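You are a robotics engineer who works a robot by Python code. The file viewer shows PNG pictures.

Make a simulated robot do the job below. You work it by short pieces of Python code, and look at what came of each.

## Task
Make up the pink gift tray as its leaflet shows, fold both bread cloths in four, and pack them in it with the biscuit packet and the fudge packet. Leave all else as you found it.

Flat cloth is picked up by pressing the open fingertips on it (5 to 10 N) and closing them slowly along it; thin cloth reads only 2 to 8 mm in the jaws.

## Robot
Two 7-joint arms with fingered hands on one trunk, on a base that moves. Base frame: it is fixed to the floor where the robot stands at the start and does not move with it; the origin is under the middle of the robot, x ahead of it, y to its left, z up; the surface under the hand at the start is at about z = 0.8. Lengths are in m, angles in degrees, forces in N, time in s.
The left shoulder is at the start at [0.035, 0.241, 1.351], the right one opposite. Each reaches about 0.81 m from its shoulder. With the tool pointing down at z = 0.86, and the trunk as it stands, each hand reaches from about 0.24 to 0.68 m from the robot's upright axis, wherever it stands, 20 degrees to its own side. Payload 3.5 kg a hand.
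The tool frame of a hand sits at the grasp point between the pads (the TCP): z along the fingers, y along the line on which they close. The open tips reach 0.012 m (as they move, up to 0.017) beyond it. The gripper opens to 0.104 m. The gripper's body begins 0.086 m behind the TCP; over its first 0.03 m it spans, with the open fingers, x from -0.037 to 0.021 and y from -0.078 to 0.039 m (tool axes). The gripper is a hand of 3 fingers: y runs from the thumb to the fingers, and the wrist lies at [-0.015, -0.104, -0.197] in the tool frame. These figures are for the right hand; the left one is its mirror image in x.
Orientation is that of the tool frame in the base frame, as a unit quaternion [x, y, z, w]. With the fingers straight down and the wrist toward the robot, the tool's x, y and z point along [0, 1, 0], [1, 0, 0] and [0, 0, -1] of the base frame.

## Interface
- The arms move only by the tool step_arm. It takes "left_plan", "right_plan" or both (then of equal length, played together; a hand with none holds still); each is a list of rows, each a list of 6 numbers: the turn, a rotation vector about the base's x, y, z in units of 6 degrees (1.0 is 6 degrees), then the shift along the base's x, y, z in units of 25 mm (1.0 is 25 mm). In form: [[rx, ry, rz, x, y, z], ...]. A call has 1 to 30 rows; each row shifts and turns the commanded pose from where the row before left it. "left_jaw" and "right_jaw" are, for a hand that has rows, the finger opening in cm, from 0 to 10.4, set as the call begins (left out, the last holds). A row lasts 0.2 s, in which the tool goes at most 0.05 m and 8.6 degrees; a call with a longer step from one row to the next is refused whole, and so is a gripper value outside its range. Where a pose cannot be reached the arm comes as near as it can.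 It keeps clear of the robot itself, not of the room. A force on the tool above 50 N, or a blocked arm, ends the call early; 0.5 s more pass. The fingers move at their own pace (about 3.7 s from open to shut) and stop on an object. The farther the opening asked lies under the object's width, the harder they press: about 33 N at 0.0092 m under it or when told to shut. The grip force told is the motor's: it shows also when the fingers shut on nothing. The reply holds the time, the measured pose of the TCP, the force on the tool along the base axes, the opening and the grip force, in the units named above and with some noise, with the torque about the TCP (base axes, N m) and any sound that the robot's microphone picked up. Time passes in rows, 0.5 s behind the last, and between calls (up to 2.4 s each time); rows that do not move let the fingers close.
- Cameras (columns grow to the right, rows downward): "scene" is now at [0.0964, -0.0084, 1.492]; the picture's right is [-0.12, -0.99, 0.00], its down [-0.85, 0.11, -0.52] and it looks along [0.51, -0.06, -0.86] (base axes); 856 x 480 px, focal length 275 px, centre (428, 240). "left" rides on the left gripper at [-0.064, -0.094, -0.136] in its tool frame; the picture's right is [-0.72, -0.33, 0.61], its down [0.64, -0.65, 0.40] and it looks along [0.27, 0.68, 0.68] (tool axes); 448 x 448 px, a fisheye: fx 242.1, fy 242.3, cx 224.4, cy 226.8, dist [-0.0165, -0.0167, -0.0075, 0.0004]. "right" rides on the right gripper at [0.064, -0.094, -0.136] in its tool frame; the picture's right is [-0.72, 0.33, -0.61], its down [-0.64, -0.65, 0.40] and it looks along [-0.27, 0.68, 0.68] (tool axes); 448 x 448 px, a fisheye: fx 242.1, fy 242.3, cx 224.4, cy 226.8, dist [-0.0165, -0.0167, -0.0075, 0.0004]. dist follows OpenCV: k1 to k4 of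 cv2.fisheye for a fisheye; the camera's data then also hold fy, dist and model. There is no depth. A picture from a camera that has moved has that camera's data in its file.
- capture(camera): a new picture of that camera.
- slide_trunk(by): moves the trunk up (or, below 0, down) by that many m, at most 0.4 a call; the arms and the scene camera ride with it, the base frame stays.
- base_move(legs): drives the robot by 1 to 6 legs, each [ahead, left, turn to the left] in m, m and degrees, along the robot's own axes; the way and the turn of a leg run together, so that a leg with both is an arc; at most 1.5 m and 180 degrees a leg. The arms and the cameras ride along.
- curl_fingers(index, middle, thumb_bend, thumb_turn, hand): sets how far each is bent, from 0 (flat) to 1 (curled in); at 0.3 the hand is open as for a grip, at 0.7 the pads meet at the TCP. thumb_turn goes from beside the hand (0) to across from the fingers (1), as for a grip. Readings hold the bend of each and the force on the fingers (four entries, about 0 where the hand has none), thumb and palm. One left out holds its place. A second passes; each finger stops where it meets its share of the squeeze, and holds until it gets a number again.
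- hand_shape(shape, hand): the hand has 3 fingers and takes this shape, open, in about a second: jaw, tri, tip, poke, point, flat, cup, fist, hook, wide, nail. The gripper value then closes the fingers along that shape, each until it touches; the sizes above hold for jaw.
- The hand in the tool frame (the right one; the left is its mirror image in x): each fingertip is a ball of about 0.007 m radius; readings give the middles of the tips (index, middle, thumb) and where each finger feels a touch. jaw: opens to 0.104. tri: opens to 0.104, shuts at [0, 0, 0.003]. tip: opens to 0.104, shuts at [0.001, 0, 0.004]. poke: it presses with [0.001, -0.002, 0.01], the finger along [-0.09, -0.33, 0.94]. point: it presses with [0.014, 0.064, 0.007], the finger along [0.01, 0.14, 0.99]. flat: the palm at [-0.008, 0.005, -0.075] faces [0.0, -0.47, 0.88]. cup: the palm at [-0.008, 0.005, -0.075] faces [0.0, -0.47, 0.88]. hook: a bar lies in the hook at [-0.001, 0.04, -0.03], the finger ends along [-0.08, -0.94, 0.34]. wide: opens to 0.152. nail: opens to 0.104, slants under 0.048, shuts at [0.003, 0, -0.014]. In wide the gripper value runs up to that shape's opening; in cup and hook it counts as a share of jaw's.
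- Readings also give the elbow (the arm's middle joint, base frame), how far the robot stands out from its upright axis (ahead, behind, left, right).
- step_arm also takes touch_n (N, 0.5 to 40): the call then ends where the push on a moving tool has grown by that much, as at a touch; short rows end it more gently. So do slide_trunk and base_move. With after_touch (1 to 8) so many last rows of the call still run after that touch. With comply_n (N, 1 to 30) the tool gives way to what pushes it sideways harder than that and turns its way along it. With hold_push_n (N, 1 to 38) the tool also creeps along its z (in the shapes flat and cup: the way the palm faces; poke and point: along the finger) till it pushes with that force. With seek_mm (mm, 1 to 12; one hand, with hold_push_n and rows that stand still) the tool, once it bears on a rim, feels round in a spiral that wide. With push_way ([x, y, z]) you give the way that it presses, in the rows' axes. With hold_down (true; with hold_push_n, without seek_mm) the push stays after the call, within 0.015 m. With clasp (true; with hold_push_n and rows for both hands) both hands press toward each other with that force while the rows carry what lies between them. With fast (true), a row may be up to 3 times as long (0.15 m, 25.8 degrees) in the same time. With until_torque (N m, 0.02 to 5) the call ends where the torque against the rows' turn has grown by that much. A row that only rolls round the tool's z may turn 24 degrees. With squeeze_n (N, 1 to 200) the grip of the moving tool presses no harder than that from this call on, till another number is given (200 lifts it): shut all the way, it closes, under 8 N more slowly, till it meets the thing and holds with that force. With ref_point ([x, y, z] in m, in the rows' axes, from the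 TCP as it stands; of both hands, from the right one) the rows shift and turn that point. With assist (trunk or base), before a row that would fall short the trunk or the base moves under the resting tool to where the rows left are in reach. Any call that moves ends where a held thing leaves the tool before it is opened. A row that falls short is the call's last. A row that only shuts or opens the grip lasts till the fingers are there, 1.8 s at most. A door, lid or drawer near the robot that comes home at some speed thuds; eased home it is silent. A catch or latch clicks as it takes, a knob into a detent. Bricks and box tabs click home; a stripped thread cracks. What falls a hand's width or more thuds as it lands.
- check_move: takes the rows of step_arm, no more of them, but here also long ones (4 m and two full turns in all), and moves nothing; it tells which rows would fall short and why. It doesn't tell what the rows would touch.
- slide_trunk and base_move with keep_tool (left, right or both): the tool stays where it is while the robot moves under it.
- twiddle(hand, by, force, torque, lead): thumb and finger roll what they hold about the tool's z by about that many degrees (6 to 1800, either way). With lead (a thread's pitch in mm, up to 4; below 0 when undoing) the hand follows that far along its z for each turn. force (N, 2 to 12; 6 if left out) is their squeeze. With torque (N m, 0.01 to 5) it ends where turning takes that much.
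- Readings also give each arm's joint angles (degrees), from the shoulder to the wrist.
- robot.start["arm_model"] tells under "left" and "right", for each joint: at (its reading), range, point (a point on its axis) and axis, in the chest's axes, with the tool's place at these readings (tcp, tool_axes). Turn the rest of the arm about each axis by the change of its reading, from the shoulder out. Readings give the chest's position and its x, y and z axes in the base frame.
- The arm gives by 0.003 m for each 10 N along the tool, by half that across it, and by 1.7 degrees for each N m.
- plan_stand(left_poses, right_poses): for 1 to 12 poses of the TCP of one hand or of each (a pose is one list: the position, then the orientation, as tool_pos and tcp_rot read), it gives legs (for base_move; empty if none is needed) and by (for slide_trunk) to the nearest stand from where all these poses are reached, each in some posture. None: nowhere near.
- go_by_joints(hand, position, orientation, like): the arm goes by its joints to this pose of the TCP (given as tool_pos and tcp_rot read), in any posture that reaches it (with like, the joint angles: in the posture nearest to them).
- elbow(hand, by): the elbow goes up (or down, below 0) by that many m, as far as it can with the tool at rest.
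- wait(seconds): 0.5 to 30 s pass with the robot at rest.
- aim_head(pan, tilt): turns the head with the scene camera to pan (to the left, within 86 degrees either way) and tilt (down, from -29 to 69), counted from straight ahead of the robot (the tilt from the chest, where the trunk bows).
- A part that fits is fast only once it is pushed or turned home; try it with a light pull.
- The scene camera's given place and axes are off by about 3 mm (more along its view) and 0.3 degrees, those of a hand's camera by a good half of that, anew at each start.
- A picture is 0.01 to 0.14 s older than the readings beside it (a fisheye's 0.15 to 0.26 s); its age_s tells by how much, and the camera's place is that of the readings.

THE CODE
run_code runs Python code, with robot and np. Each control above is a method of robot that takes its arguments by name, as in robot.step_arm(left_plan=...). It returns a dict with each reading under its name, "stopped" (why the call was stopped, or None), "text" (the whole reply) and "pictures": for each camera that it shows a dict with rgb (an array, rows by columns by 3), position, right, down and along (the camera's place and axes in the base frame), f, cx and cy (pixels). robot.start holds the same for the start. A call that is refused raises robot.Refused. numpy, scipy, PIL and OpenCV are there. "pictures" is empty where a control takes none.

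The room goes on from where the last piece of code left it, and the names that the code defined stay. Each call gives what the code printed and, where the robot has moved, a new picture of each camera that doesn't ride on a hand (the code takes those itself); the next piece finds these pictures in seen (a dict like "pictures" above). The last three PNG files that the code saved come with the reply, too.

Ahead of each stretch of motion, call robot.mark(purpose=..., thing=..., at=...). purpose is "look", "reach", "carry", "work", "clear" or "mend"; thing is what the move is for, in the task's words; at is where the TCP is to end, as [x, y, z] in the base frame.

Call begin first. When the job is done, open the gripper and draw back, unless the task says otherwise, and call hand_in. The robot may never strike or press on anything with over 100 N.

Request:
begin()

```text
The code runs in /workdir/runs/start0.
clock: 0.0
left_tool_pos: [0.3466, 0.0046, 1.0006]
left_tcp_rot: [0.707, 0.707, 0.0, 0.001]
left_contact_force: [0.0, 0.0, 0.0]
left_torque: [0.0, 0.0, 0.0]
left_opening: 0.1035
left_grasp_force: 0.0
left_shape: jaw
left_bend: [0.3, 0.3, 0.3, 0.97]
left_finger forces: [0.0, 0.1, 0.1, 0.0, 0.0, 0.0]
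left_fingertips: [[-0.0058, 0.0579, 0.0024], [0.0099, 0.0591, 0.0046], [-0.0002, -0.0596, 0.0016]]
left_joint angles: [9.3, -2.3, -48.7, 120.3, -23.9, -99.9, 39.7]
left_elbow: [0.09, 0.207, 1.055]
right_tool_pos: [0.4099, -0.2885, 1.0218]
right_tcp_rot: [0.707, 0.707, 0.0, 0.0]
right_contact_force: [0.0, 0.0, 0.0]
right_torque: [0.0, 0.0, 0.0]
right_opening: 0.1035
right_grasp_force: 0.0
right_shape: jaw
right_bend: [0.3, 0.3, 0.3, 0.97]
right_finger forces: [0.0, 0.1, 0.0, 0.0, 0.0, 0.1]
right_fingertips: [[0.0062, 0.0584, 0.0033], [-0.0114, 0.0594, 0.0037], [0.0, -0.0593, 0.0022]]
right_joint angles: [4.5, 31.4, -4.3, 127.8, 22.5, -87.3, 21.8]
right_elbow: [0.073, -0.396, 1.093]
trunk travel left (down, up): [-0.446, 0.308]
robot x, y, heading: [-0.0007, 0.0018, 0.0]
stands out: [0.48, 0.24, 0.3, 0.47]
chest position: [0.0146, -0.0, 1.3516]
chest axes: [[0.9992, 0.0, -0.0407], [0.0, 1.0, 0.0], [0.0407, 0.0, 0.9992]]
head pan, tilt: [-7.1, 58.8]
at 0 s; pictures: scene
```

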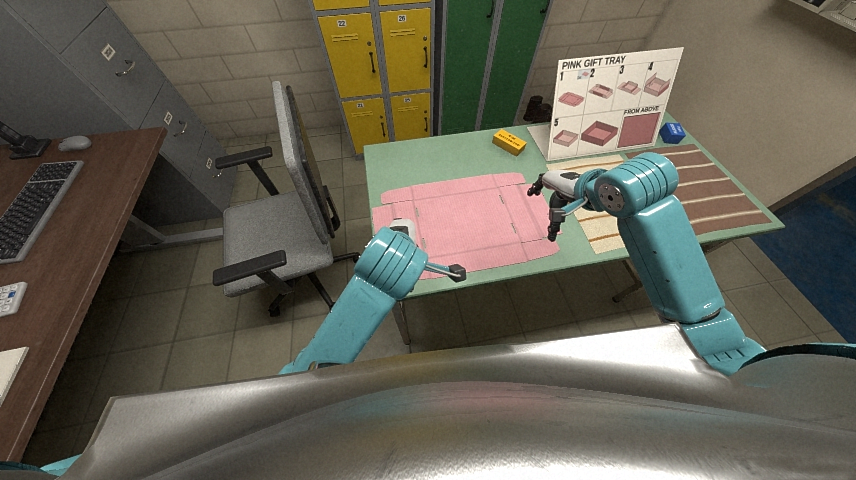

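```python
from PIL import Image
import cv2, json
print(robot.start.keys())
print(robot.start['text'] if 'text' in robot.start else '')
print(robot.start['arm_model'])
p=robot.start['pictures']['scene']
print({k:v for k,v in p.items() if k!='rgb'})
im=Image.fromarray(p['rgb'])
im.crop((530,35,700,175)).resize((1360,1120),Image.LANCZOS).save('leaf.png')
im.crop((350,110,800,310)).resize((1800,800),Image.LANCZOS).save('table.png')
```

```text
dict_keys(['stopped', 'text', 'clock', 'left_tool_pos', 'left_tcp_rot', 'left_contact_force', 'left_torque', 'left_opening', 'left_grasp_force', 'left_shape', 'left_bend', 'left_finger forces', 'left_fingertips', 'left_joint angles', 'left_elbow', 'right_tool_pos', 'right_tcp_rot', 'right_contact_force', 'right_torque', 'right_opening', 'right_grasp_force', 'right_shape', 'right_bend', 'right_finger forces', 'right_fingertips', 'right_joint angles', 'right_elbow', 'trunk travel left (down, up)', 'robot x, y, heading', 'stands out', 'chest position', 'chest axes', 'head pan, tilt', 'pictures', 'arm_model'])
clock: 0.0
left_tool_pos: [0.3466, 0.0046, 1.0006]
left_tcp_rot: [0.707, 0.707, 0.0, 0.001]
left_contact_force: [0.0, 0.0, 0.0]
left_torque: [0.0, 0.0, 0.0]
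left_opening: 0.1035
left_grasp_force: 0.0
left_shape: jaw
left_bend: [0.3, 0.3, 0.3, 0.97]
left_finger forces: [0.0, 0.1, 0.1, 0.0, 0.0, 0.0]
left_fingertips: [[-0.0058, 0.0579, 0.0024], [0.0099, 0.0591, 0.0046], [-0.0002, -0.0596, 0.0016]]
left_joint angles: [9.3, -2.3, -48.7, 120.3, -23.9, -99.9, 39.7]
left_elbow: [0.09, 0.207, 1.055]
right_tool_pos: [0.4099, -0.2885, 1.0218]
right_tcp_rot: [0.707, 0.707, 0.0, 0.0]
right_contact_force: [0.0, 0.0, 0.0]
right_torque: [0.0, 0.0, 0.0]
right_opening: 0.1035
right_grasp_force: 0.0
right_shape: jaw
right_bend: [0.3, 0.3, 0.3, 0.97]
right_finger forces: [0.0, 0.1, 0.0, 0.0, 0.0, 0.1]
right_fingertips: [[0.0062, 0.0584, 0.0033], [-0.0114, 0.0594, 0.0037], [0.0, -0.0593, 0.0022]]
right_joint angles: [4.5, 31.4, -4.3, 127.8, 22.5, -87.3, 21.8]
right_elbow: [0.073, -0.396, 1.093]
trunk travel left (down, up): [-0.446, 0.308]
robot x, y, heading: [-0.0007, 0.0018, 0.0]
stands out: [0.48, 0.24, 0.3, 0.47]
chest position: [0.0146, -0.0, 1.3516]
chest axes: [[0.9992, 0.0, -0.0407], [0.0, 1.0, 0.0], [0.0407, 0.0, 0.9992]]
head pan, tilt: [-7.1, 58.8]
{'left': {'at': [9.32, -2.33, -48.71, 120.29, -23.89, -99.94, 39.69], 'range': [[-66.0, 170.0], [-23.0, 147.0], [-147.0, 147.0], [2.0, 144.0], [-164.0, 164.0], [-115.0, 115.0], [-172.0, 172.0]], 'point': [[0.02, 0.1735, 0.0], [0.02, 0.2405, 0.0], [0.0346, 0.2368, -0.0892], [0.0874, 0.2067, -0.2934], [0.1432, 0.1389, -0.2611], [0.2334, 0.02, -0.1445], [0.2683, 0.02, -0.187]], 'axis': [[0.0, -1.0, 0.0], [0.9868, 0.0, 0.162], [-0.1619, 0.0406, 0.986], [-0.7457, -0.6594, -0.0953], [-0.4764, 0.6277, -0.6156], [-0.4933, -0.7704, -0.4039], [-0.6346, 0.0012, 0.7728]], 'slides': [False, False, False, False, False, False, False], 'tcp': [0.346, 0.0046, -0.3372], 'tool_axes': [[-0.0003, 1.0, -0.0018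], [0.9991, 0.0004, 0.0418], [0.0418, -0.0018, -0.9991]]}, 'right': {'at': [4.46, 31.4, -4.32, 127.77, 22.52, -87.29, 21.77], 'range': [[-66.0, 170.0], [-23.0, 147.0], [-147.0, 147.0], [2.0, 144.0], [-164.0, 164.0], [-115.0, 115.0], [-172.0, 172.0]], 'point': [[0.02, -0.1735, 0.0], [0.02, -0.2405, 0.0], [0.026, -0.2877, -0.077], [0.0687, -0.3958, -0.2556], [0.1543, -0.3735, -0.2251], [0.2959, -0.3035, -0.1206], [0.3307, -0.3035, -0.1632]], 'axis': [[0.0, -1.0, 0.0], [-0.997, 0.0, -0.0778], [0.0664, -0.5209, -0.851], [0.0347, -0.8512, 0.5238], [0.7475, 0.3699, 0.5517], [0.2861, -0.9289, 0.2352], [0.6342, -0.0004, -0.7732]], 'slides': [False, False, False, False, False, False, False], 'tcp': [0.4083, -0.2885, -0.3134], 'tool_axes': [[0.0007, 1.0, 0.0], [0.9992, -0.0007, 0.0411], [0.0411, 0.0, -0.9992]]}}
{'position': array([ 0.0964, -0.0084,  1.492 ]), 'right': array([-0.1241, -0.9923,  0.    ]), 'down': array([-0.8488,  0.1061, -0.5179]), 'along': array([ 0.5139, -0.0643, -0.8554]), 'f': 274.6, 'cx': 428.0, 'cy': 240.0, 'age_s': 0.049}
at 0 s; pictures: leaf.png, table.png
```

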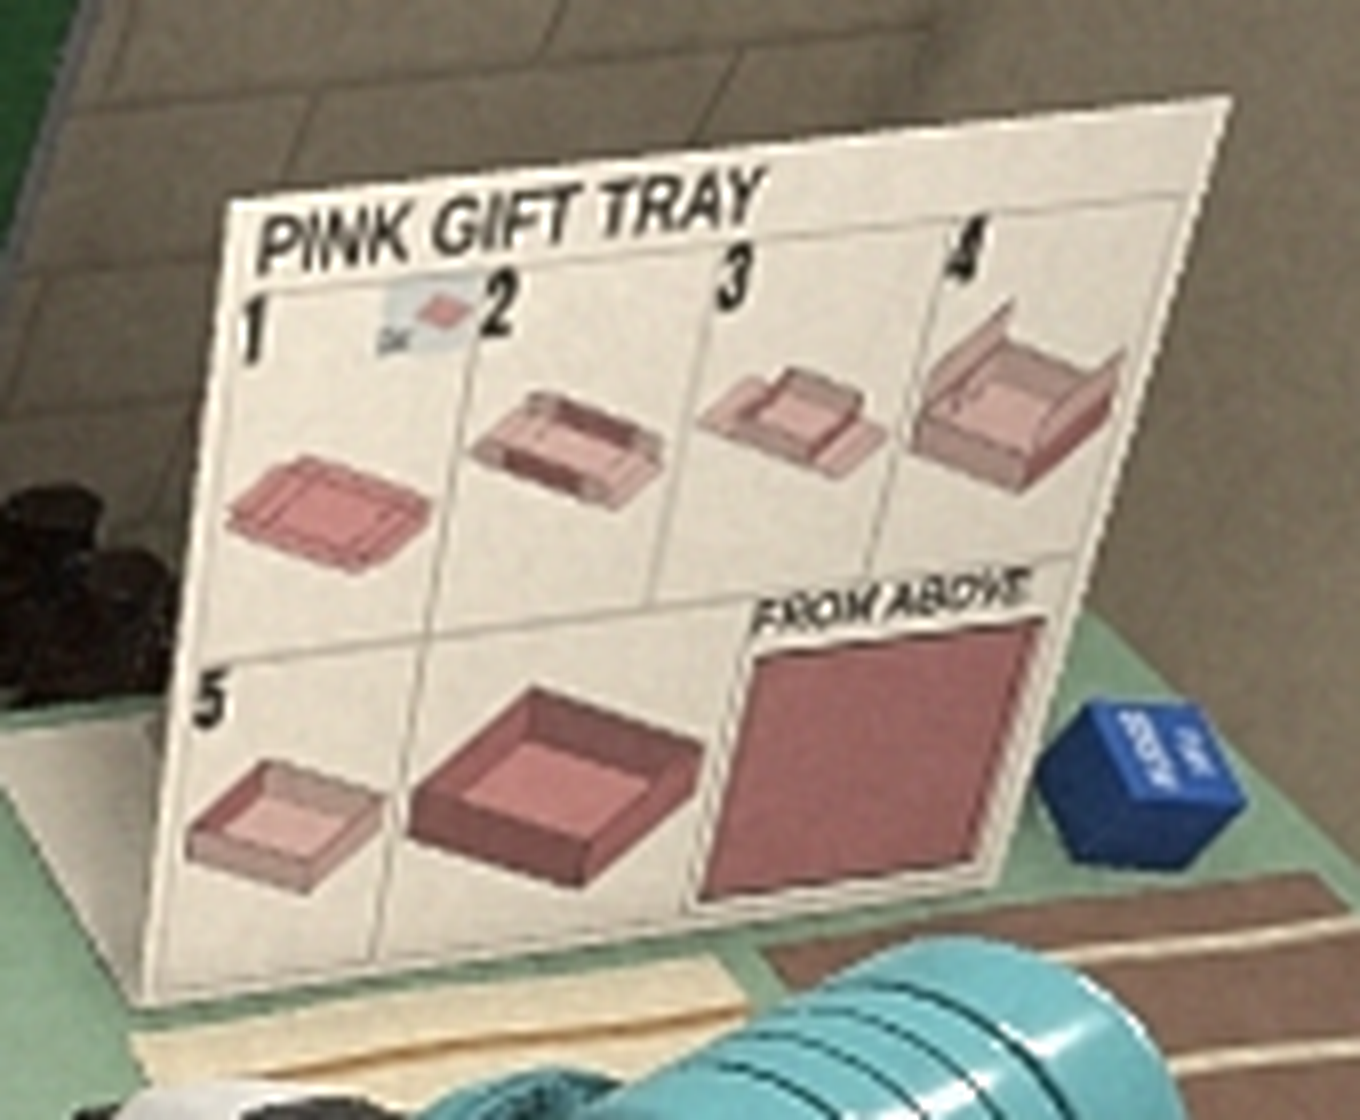

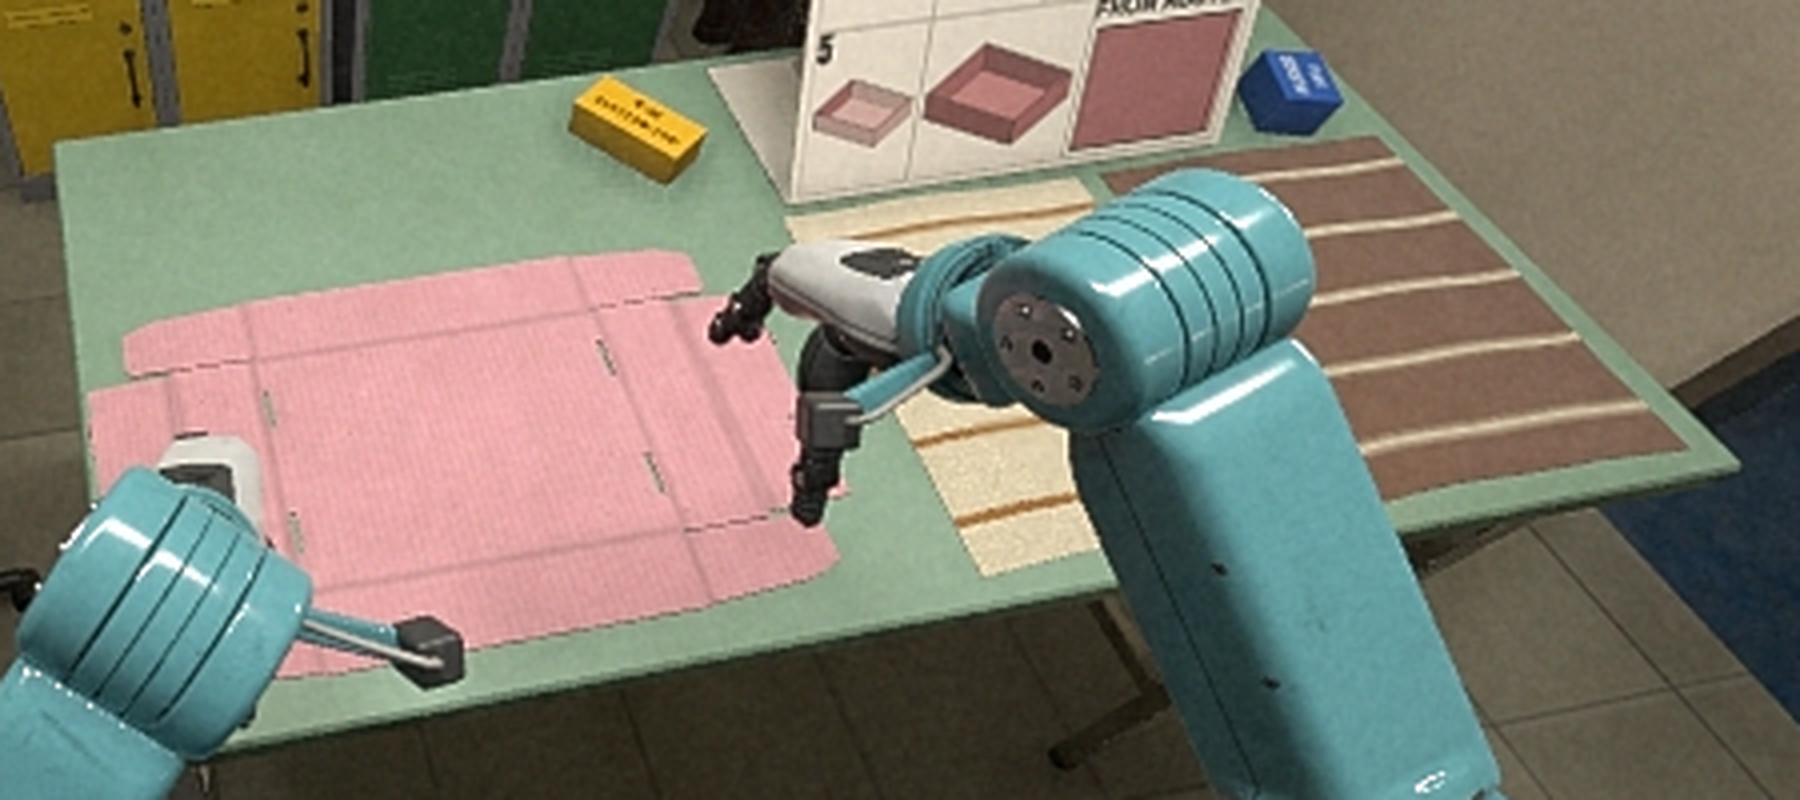

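```python
from scipy.spatial.transform import Rotation as Rot
def cap(c):
    r=robot.capture(camera=c)
    return r['pictures'][c]
L0=cap('left');R0=cap('right');S0=cap('scene')
print({k:v for k,v in L0.items() if k!='rgb'})
print({k:v for k,v in R0.items() if k!='rgb'})
def save(p,name,scale=2,box=None):
    im=Image.fromarray(p['rgb'] if isinstance(p,dict) else p)
    if box: im=im.crop(box)
    im.resize((int(im.width*scale),int(im.height*scale)),Image.LANCZOS).save(name)
save(L0,'l.png',2.5);save(R0,'r.png',2.5)
```

```text
{'position': array([ 0.2533, -0.0588,  1.1362]), 'right': array([-0.3246, -0.7205, -0.6128]), 'down': array([-0.6522,  0.6398, -0.4066]), 'along': array([ 0.685 ,  0.2677, -0.6776]), 'f': 242.1, 'cx': 224.4, 'cy': 226.8, 'fy': 242.3, 'dist': array([-0.0165, -0.0167, -0.0075,  0.0004]), 'model': 'fisheye', 'age_s': 0.163}
{'position': array([ 0.3157, -0.2246,  1.1567]), 'right': array([ 0.3248, -0.7196,  0.6138]), 'down': array([-0.6526, -0.6402, -0.4053]), 'along': array([ 0.6846, -0.2689, -0.6775]), 'f': 242.1, 'cx': 224.4, 'cy': 226.8, 'fy': 242.3, 'dist': array([-0.0165, -0.0167, -0.0075,  0.0004]), 'model': 'fisheye', 'age_s': 0.185}
at 0 s; pictures: l.png, r.png
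```

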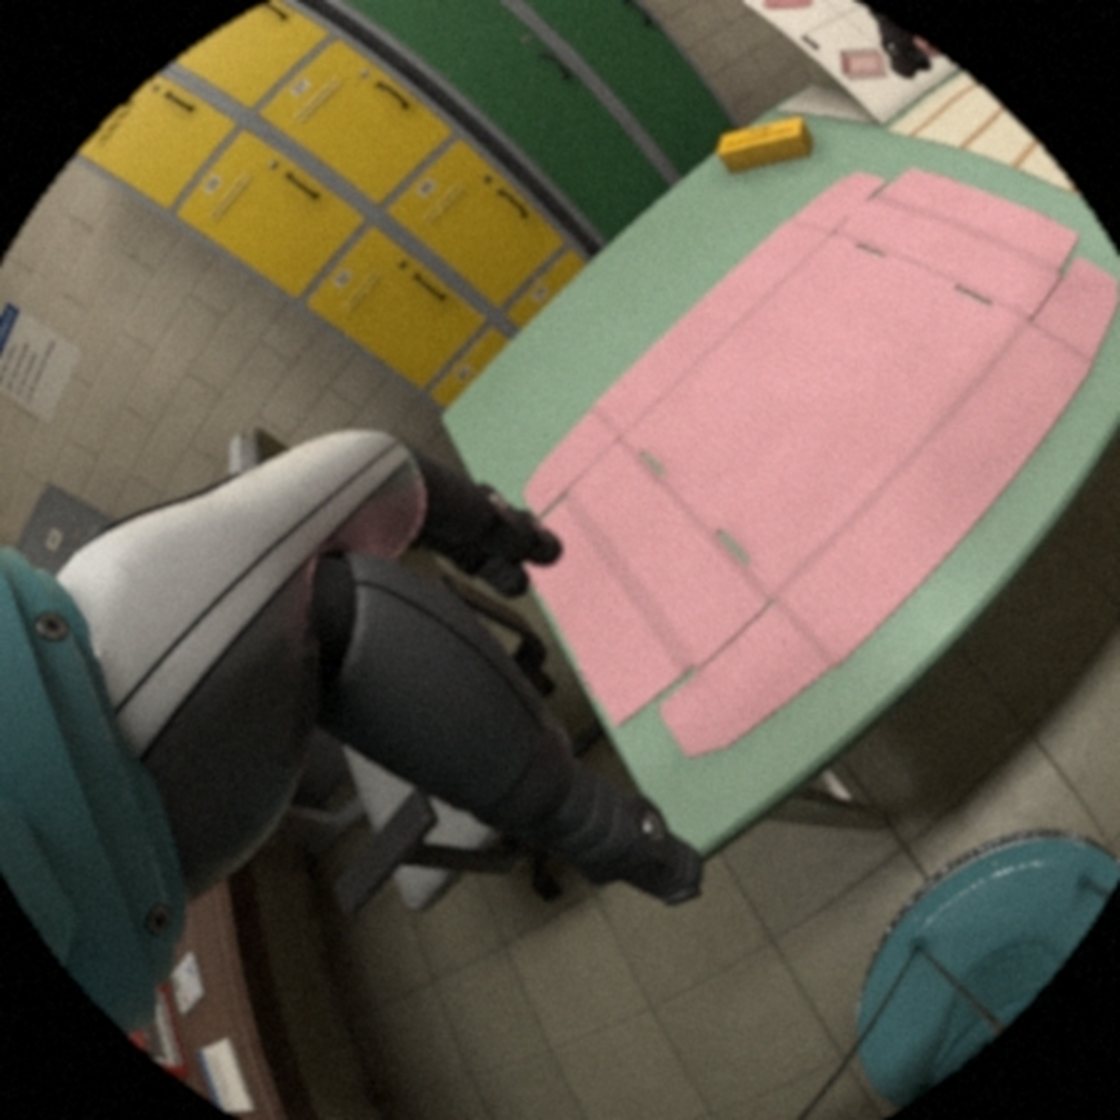

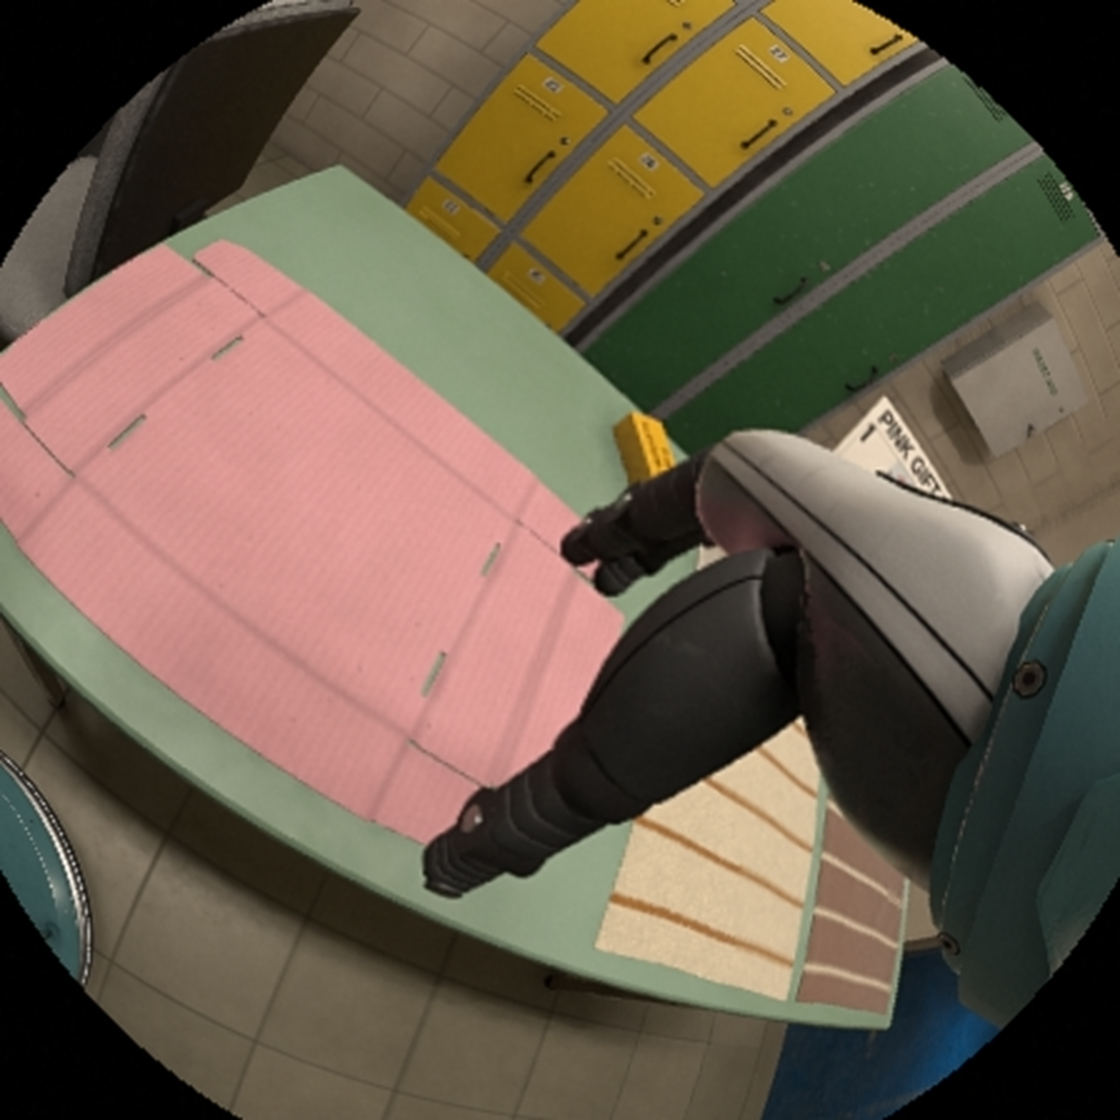

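```python
def proj(p,P):
    P=np.asarray(P,float); d=P-p['position']
    x=d@p['right'];y=d@p['down'];z=d@p['along']
    if p.get('model')=='fisheye':
        r=np.hypot(x,y)+1e-12; th=np.arctan2(r,z); k=p['dist']
        td=th*(1+k[0]*th**2+k[1]*th**4+k[2]*th**6+k[3]*th**8)
        u=p['f']*td*x/r+p['cx']; v=p['fy']*td*y/r+p['cy']
        u=np.where(th>1.35,-1e4,u)
    else:
        u=p['f']*x/z+p['cx']; v=p['f']*y/z+p['cy']
        u=np.where(z<=0,-1e4,u)
    return np.stack([u,v],-1)
def ray(p,u,v):
    if p.get('model')=='fisheye':
        a=(u-p['cx'])/p['f'];b=(v-p['cy'])/p['fy'];td=np.hypot(a,b)+1e-12;k=p['dist'];th=td
        for i in range(30):
            th=td/(1+k[0]*th**2+k[1]*th**4+k[2]*th**6+k[3]*th**8)
        d=np.sin(th)*(a/td*p['right']+b/td*p['down'])+np.cos(th)*p['along']
    else:
        d=(u-p['cx'])/p['f']*p['right']+(v-p['cy'])/p['f']*p['down']+p['along']
    return d/np.linalg.norm(d)
def bp(p,u,v,z):
    d=ray(p,u,v);t=(z-p['position'][2])/d[2];return p['position']+t*d
def tri(obs):
    A=np.zeros((3,3));b=np.zeros(3)
    for p,u,v in obs:
        d=ray(p,u,v);M=np.eye(3)-np.outer(d,d);A+=M;b+=M@p['position']
    X=np.linalg.solve(A,b)
    return X,[float(np.linalg.norm(np.cross(X-p['position'],ray(p,u,v)))) for p,u,v in obs]
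def top(p,z,x0,x1,y0,y1,res=0.0005,grid=0.05,name=None):
    xs=np.arange(x1,x0,-res);ys=np.arange(y1,y0,-res)
    X,Y=np.meshgrid(xs,ys,indexing='ij')
    uv=proj(p,np.stack([X,Y,np.full_like(X,z)],-1)).astype(np.float32)
    im=cv2.remap(p['rgb'],uv[...,0]-OFF,uv[...,1]-OFF,cv2.INTER_CUBIC)
    if grid:
        ov=im.copy()
        for x in np.arange(np.ceil(x0/grid)*grid,x1,grid):
            r=int(round((x1-x)/res));cv2.line(ov,(0,r),(im.shape[1],r),(0,0,255),1);cv2.putText(im,'%.2f'%x,(2,r-2),0,0.45,(0,0,160),1)
        for y in np.arange(np.ceil(y0/grid)*grid,y1,grid):
            c=int(round((y1-y)/res));cv2.line(ov,(c,0),(c,im.shape[0]),(0,0,255),1);cv2.putText(im,'%.2f'%y,(c+2,12),0,0.45,(0,0,160),1)
        im=cv2.addWeighted(im,0.75,ov,0.25,0)
    if name: Image.fromarray(im).save(name)
    return im
OFF=0.0
def avgcap(c,n=6):
    ps=[cap(c) for i in range(n)]
    p=dict(ps[-1]);p['rgb']=np.mean([q['rgb'].astype(float) for q in ps],0).round().astype(np.uint8)
    for k in ['position','right','down','along']: p[k]=np.mean([q[k] for q in ps],0)
    return p
L0=avgcap('left');R0=avgcap('right');S0=avgcap('scene')
for n,p in [('tl',L0),('tr',R0),('ts',S0)]:
    top(p,0.8,0.25,0.75,-0.5,0.2,name=n+'.png')
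for a,b in [((652,463),(227,347)),((732,547),(127,431)),((870,249),(491,559)),((972,294),(434,673)),((773,600),(74,474)),((1031,319),(411,741))]:
    print(tri([(L0,a[0]/2.5-.5,a[1]/2.5-.5),(R0,b[0]/2.5-.5,b[1]/2.5-.5)]))
```

```text
(array([ 0.60493817, -0.03751047,  0.80921245]), [0.00019284674381456738, 0.00019284674381437448])
(array([ 0.49496726, -0.04438789,  0.80615086]), [1.4731167734215306e-05, 1.4731167734324912e-05])
(array([ 0.61439556, -0.30366206,  0.81838108]), [0.00021249885225510157, 0.00021249885225518503])
(array([ 0.50784086, -0.31172837,  0.81614727]), [8.863334184327556e-05, 8.863334184320845e-05])
(array([ 0.44360786, -0.04405966,  0.80722492]), [0.0009948599610901127, 0.0009948599610899412])
(array([ 0.45756631, -0.32147653,  0.81536447]), [0.0012177137379413615, 0.0012177137379413075])
at 0 s; pictures: tl.png, tr.png, ts.png
```

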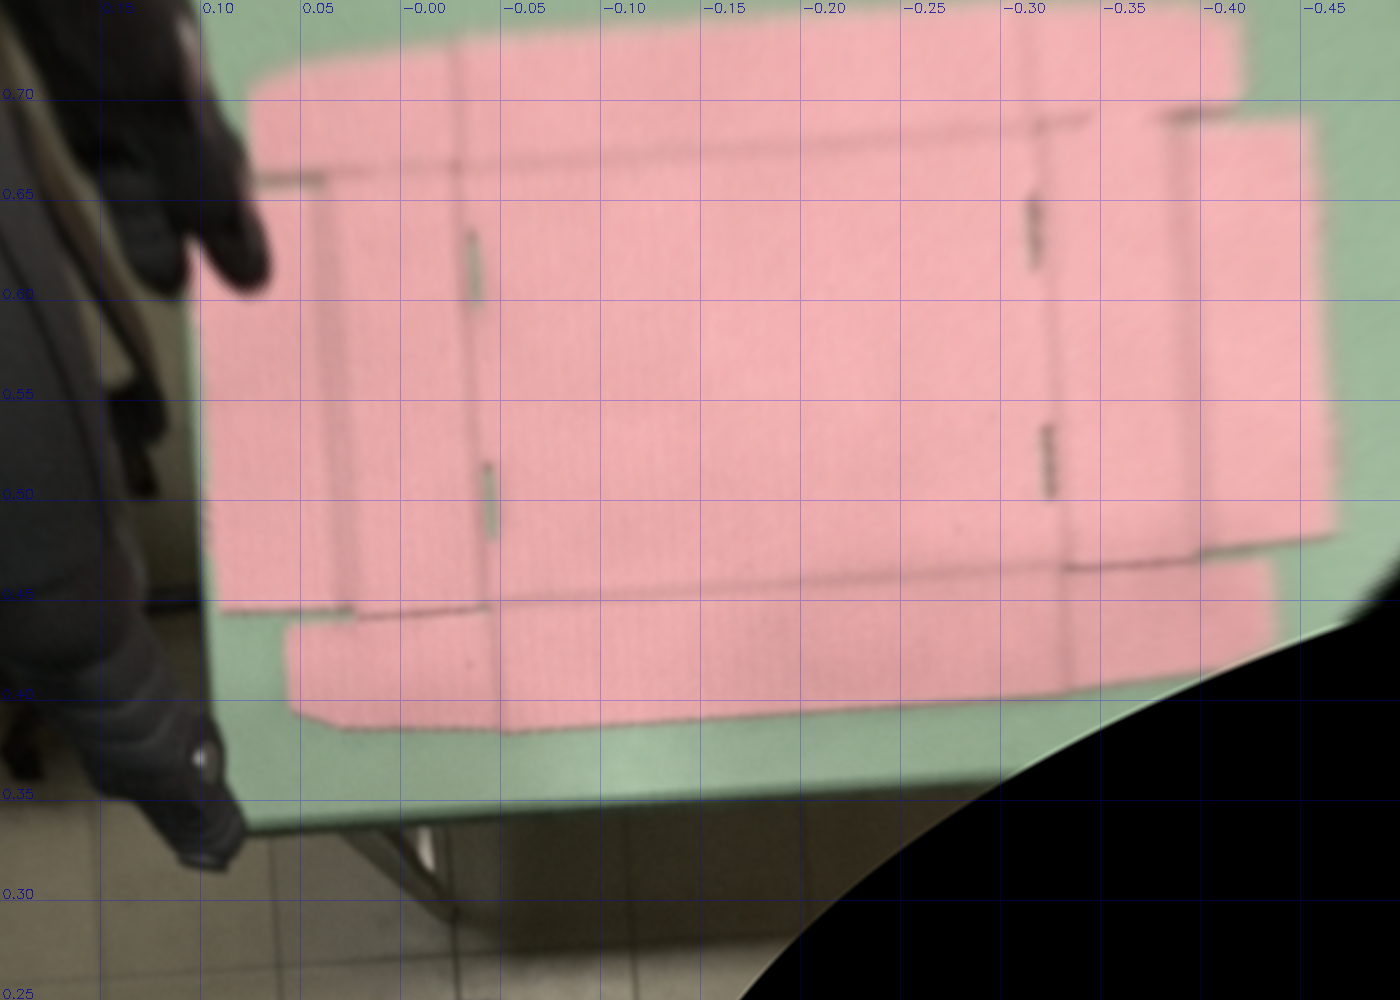

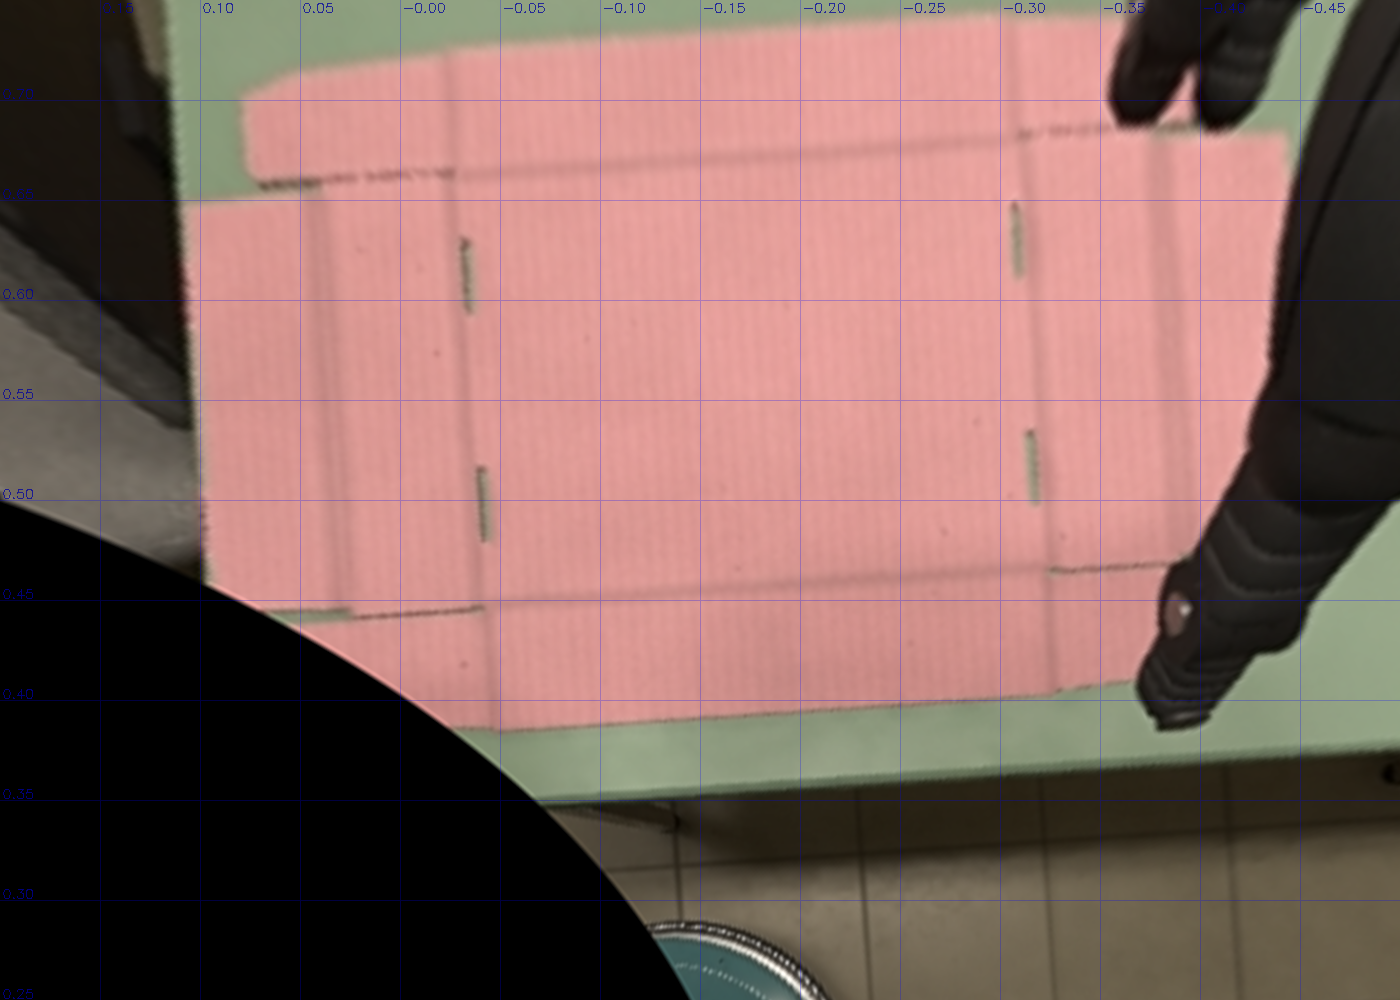

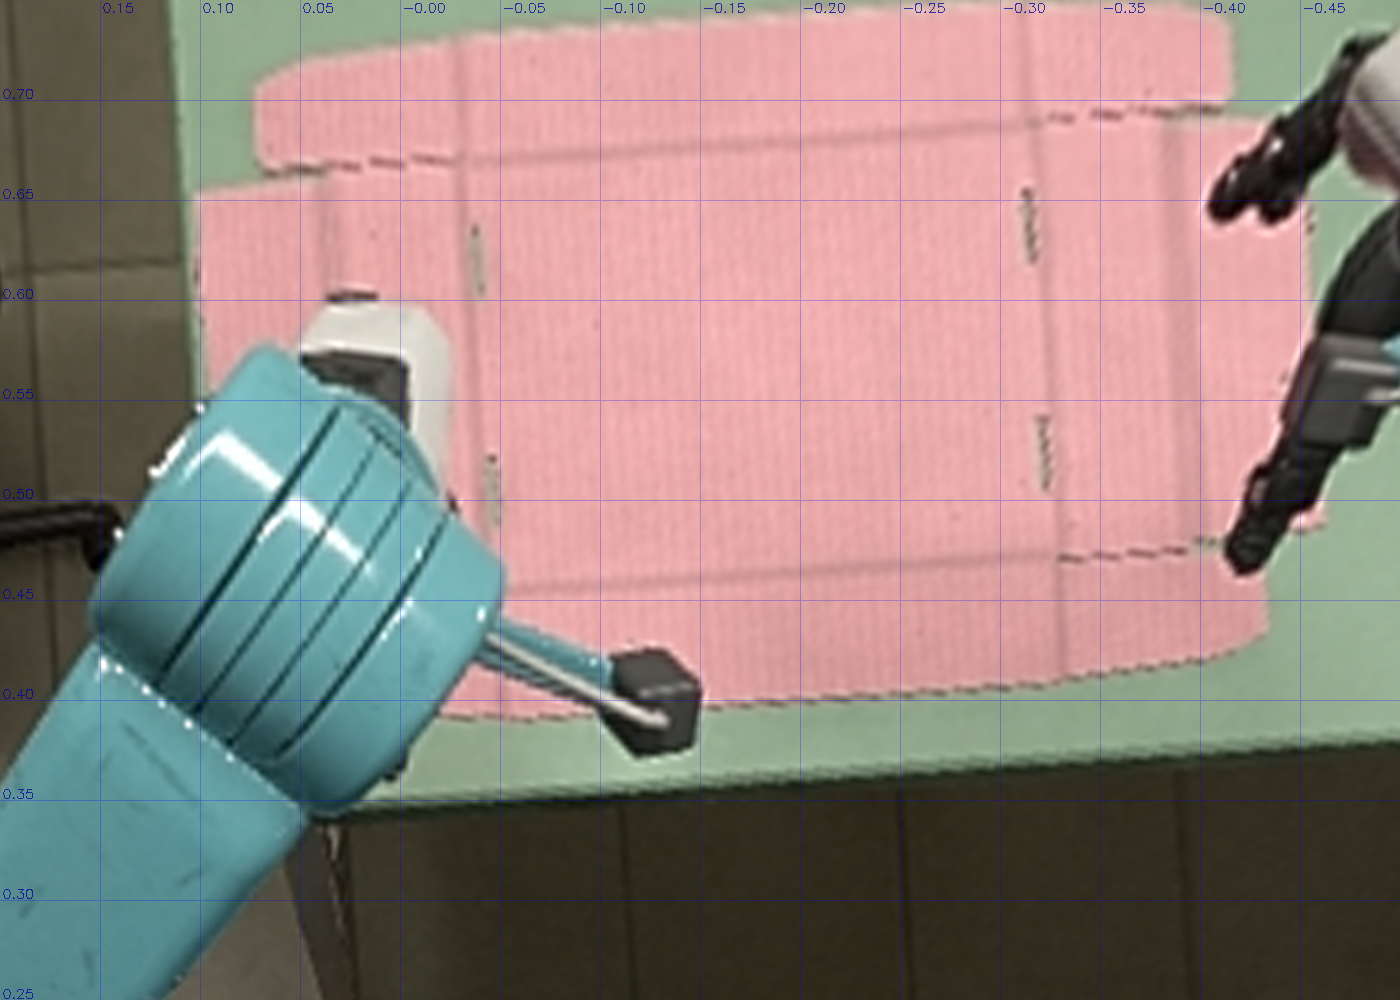

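```python
L0=avgcap('left',16);R0=avgcap('right',16);S0=avgcap('scene',16)
save(R0,'a.png',6,(0,130,220,370))
save(L0,'b.png',6,(200,130,448,350))
top(S0,0.805,0.25,1.05,-1.35,0.2,res=0.001,name='c.png');
```

```text
at 0 s; pictures: a.png, b.png, c.png
```

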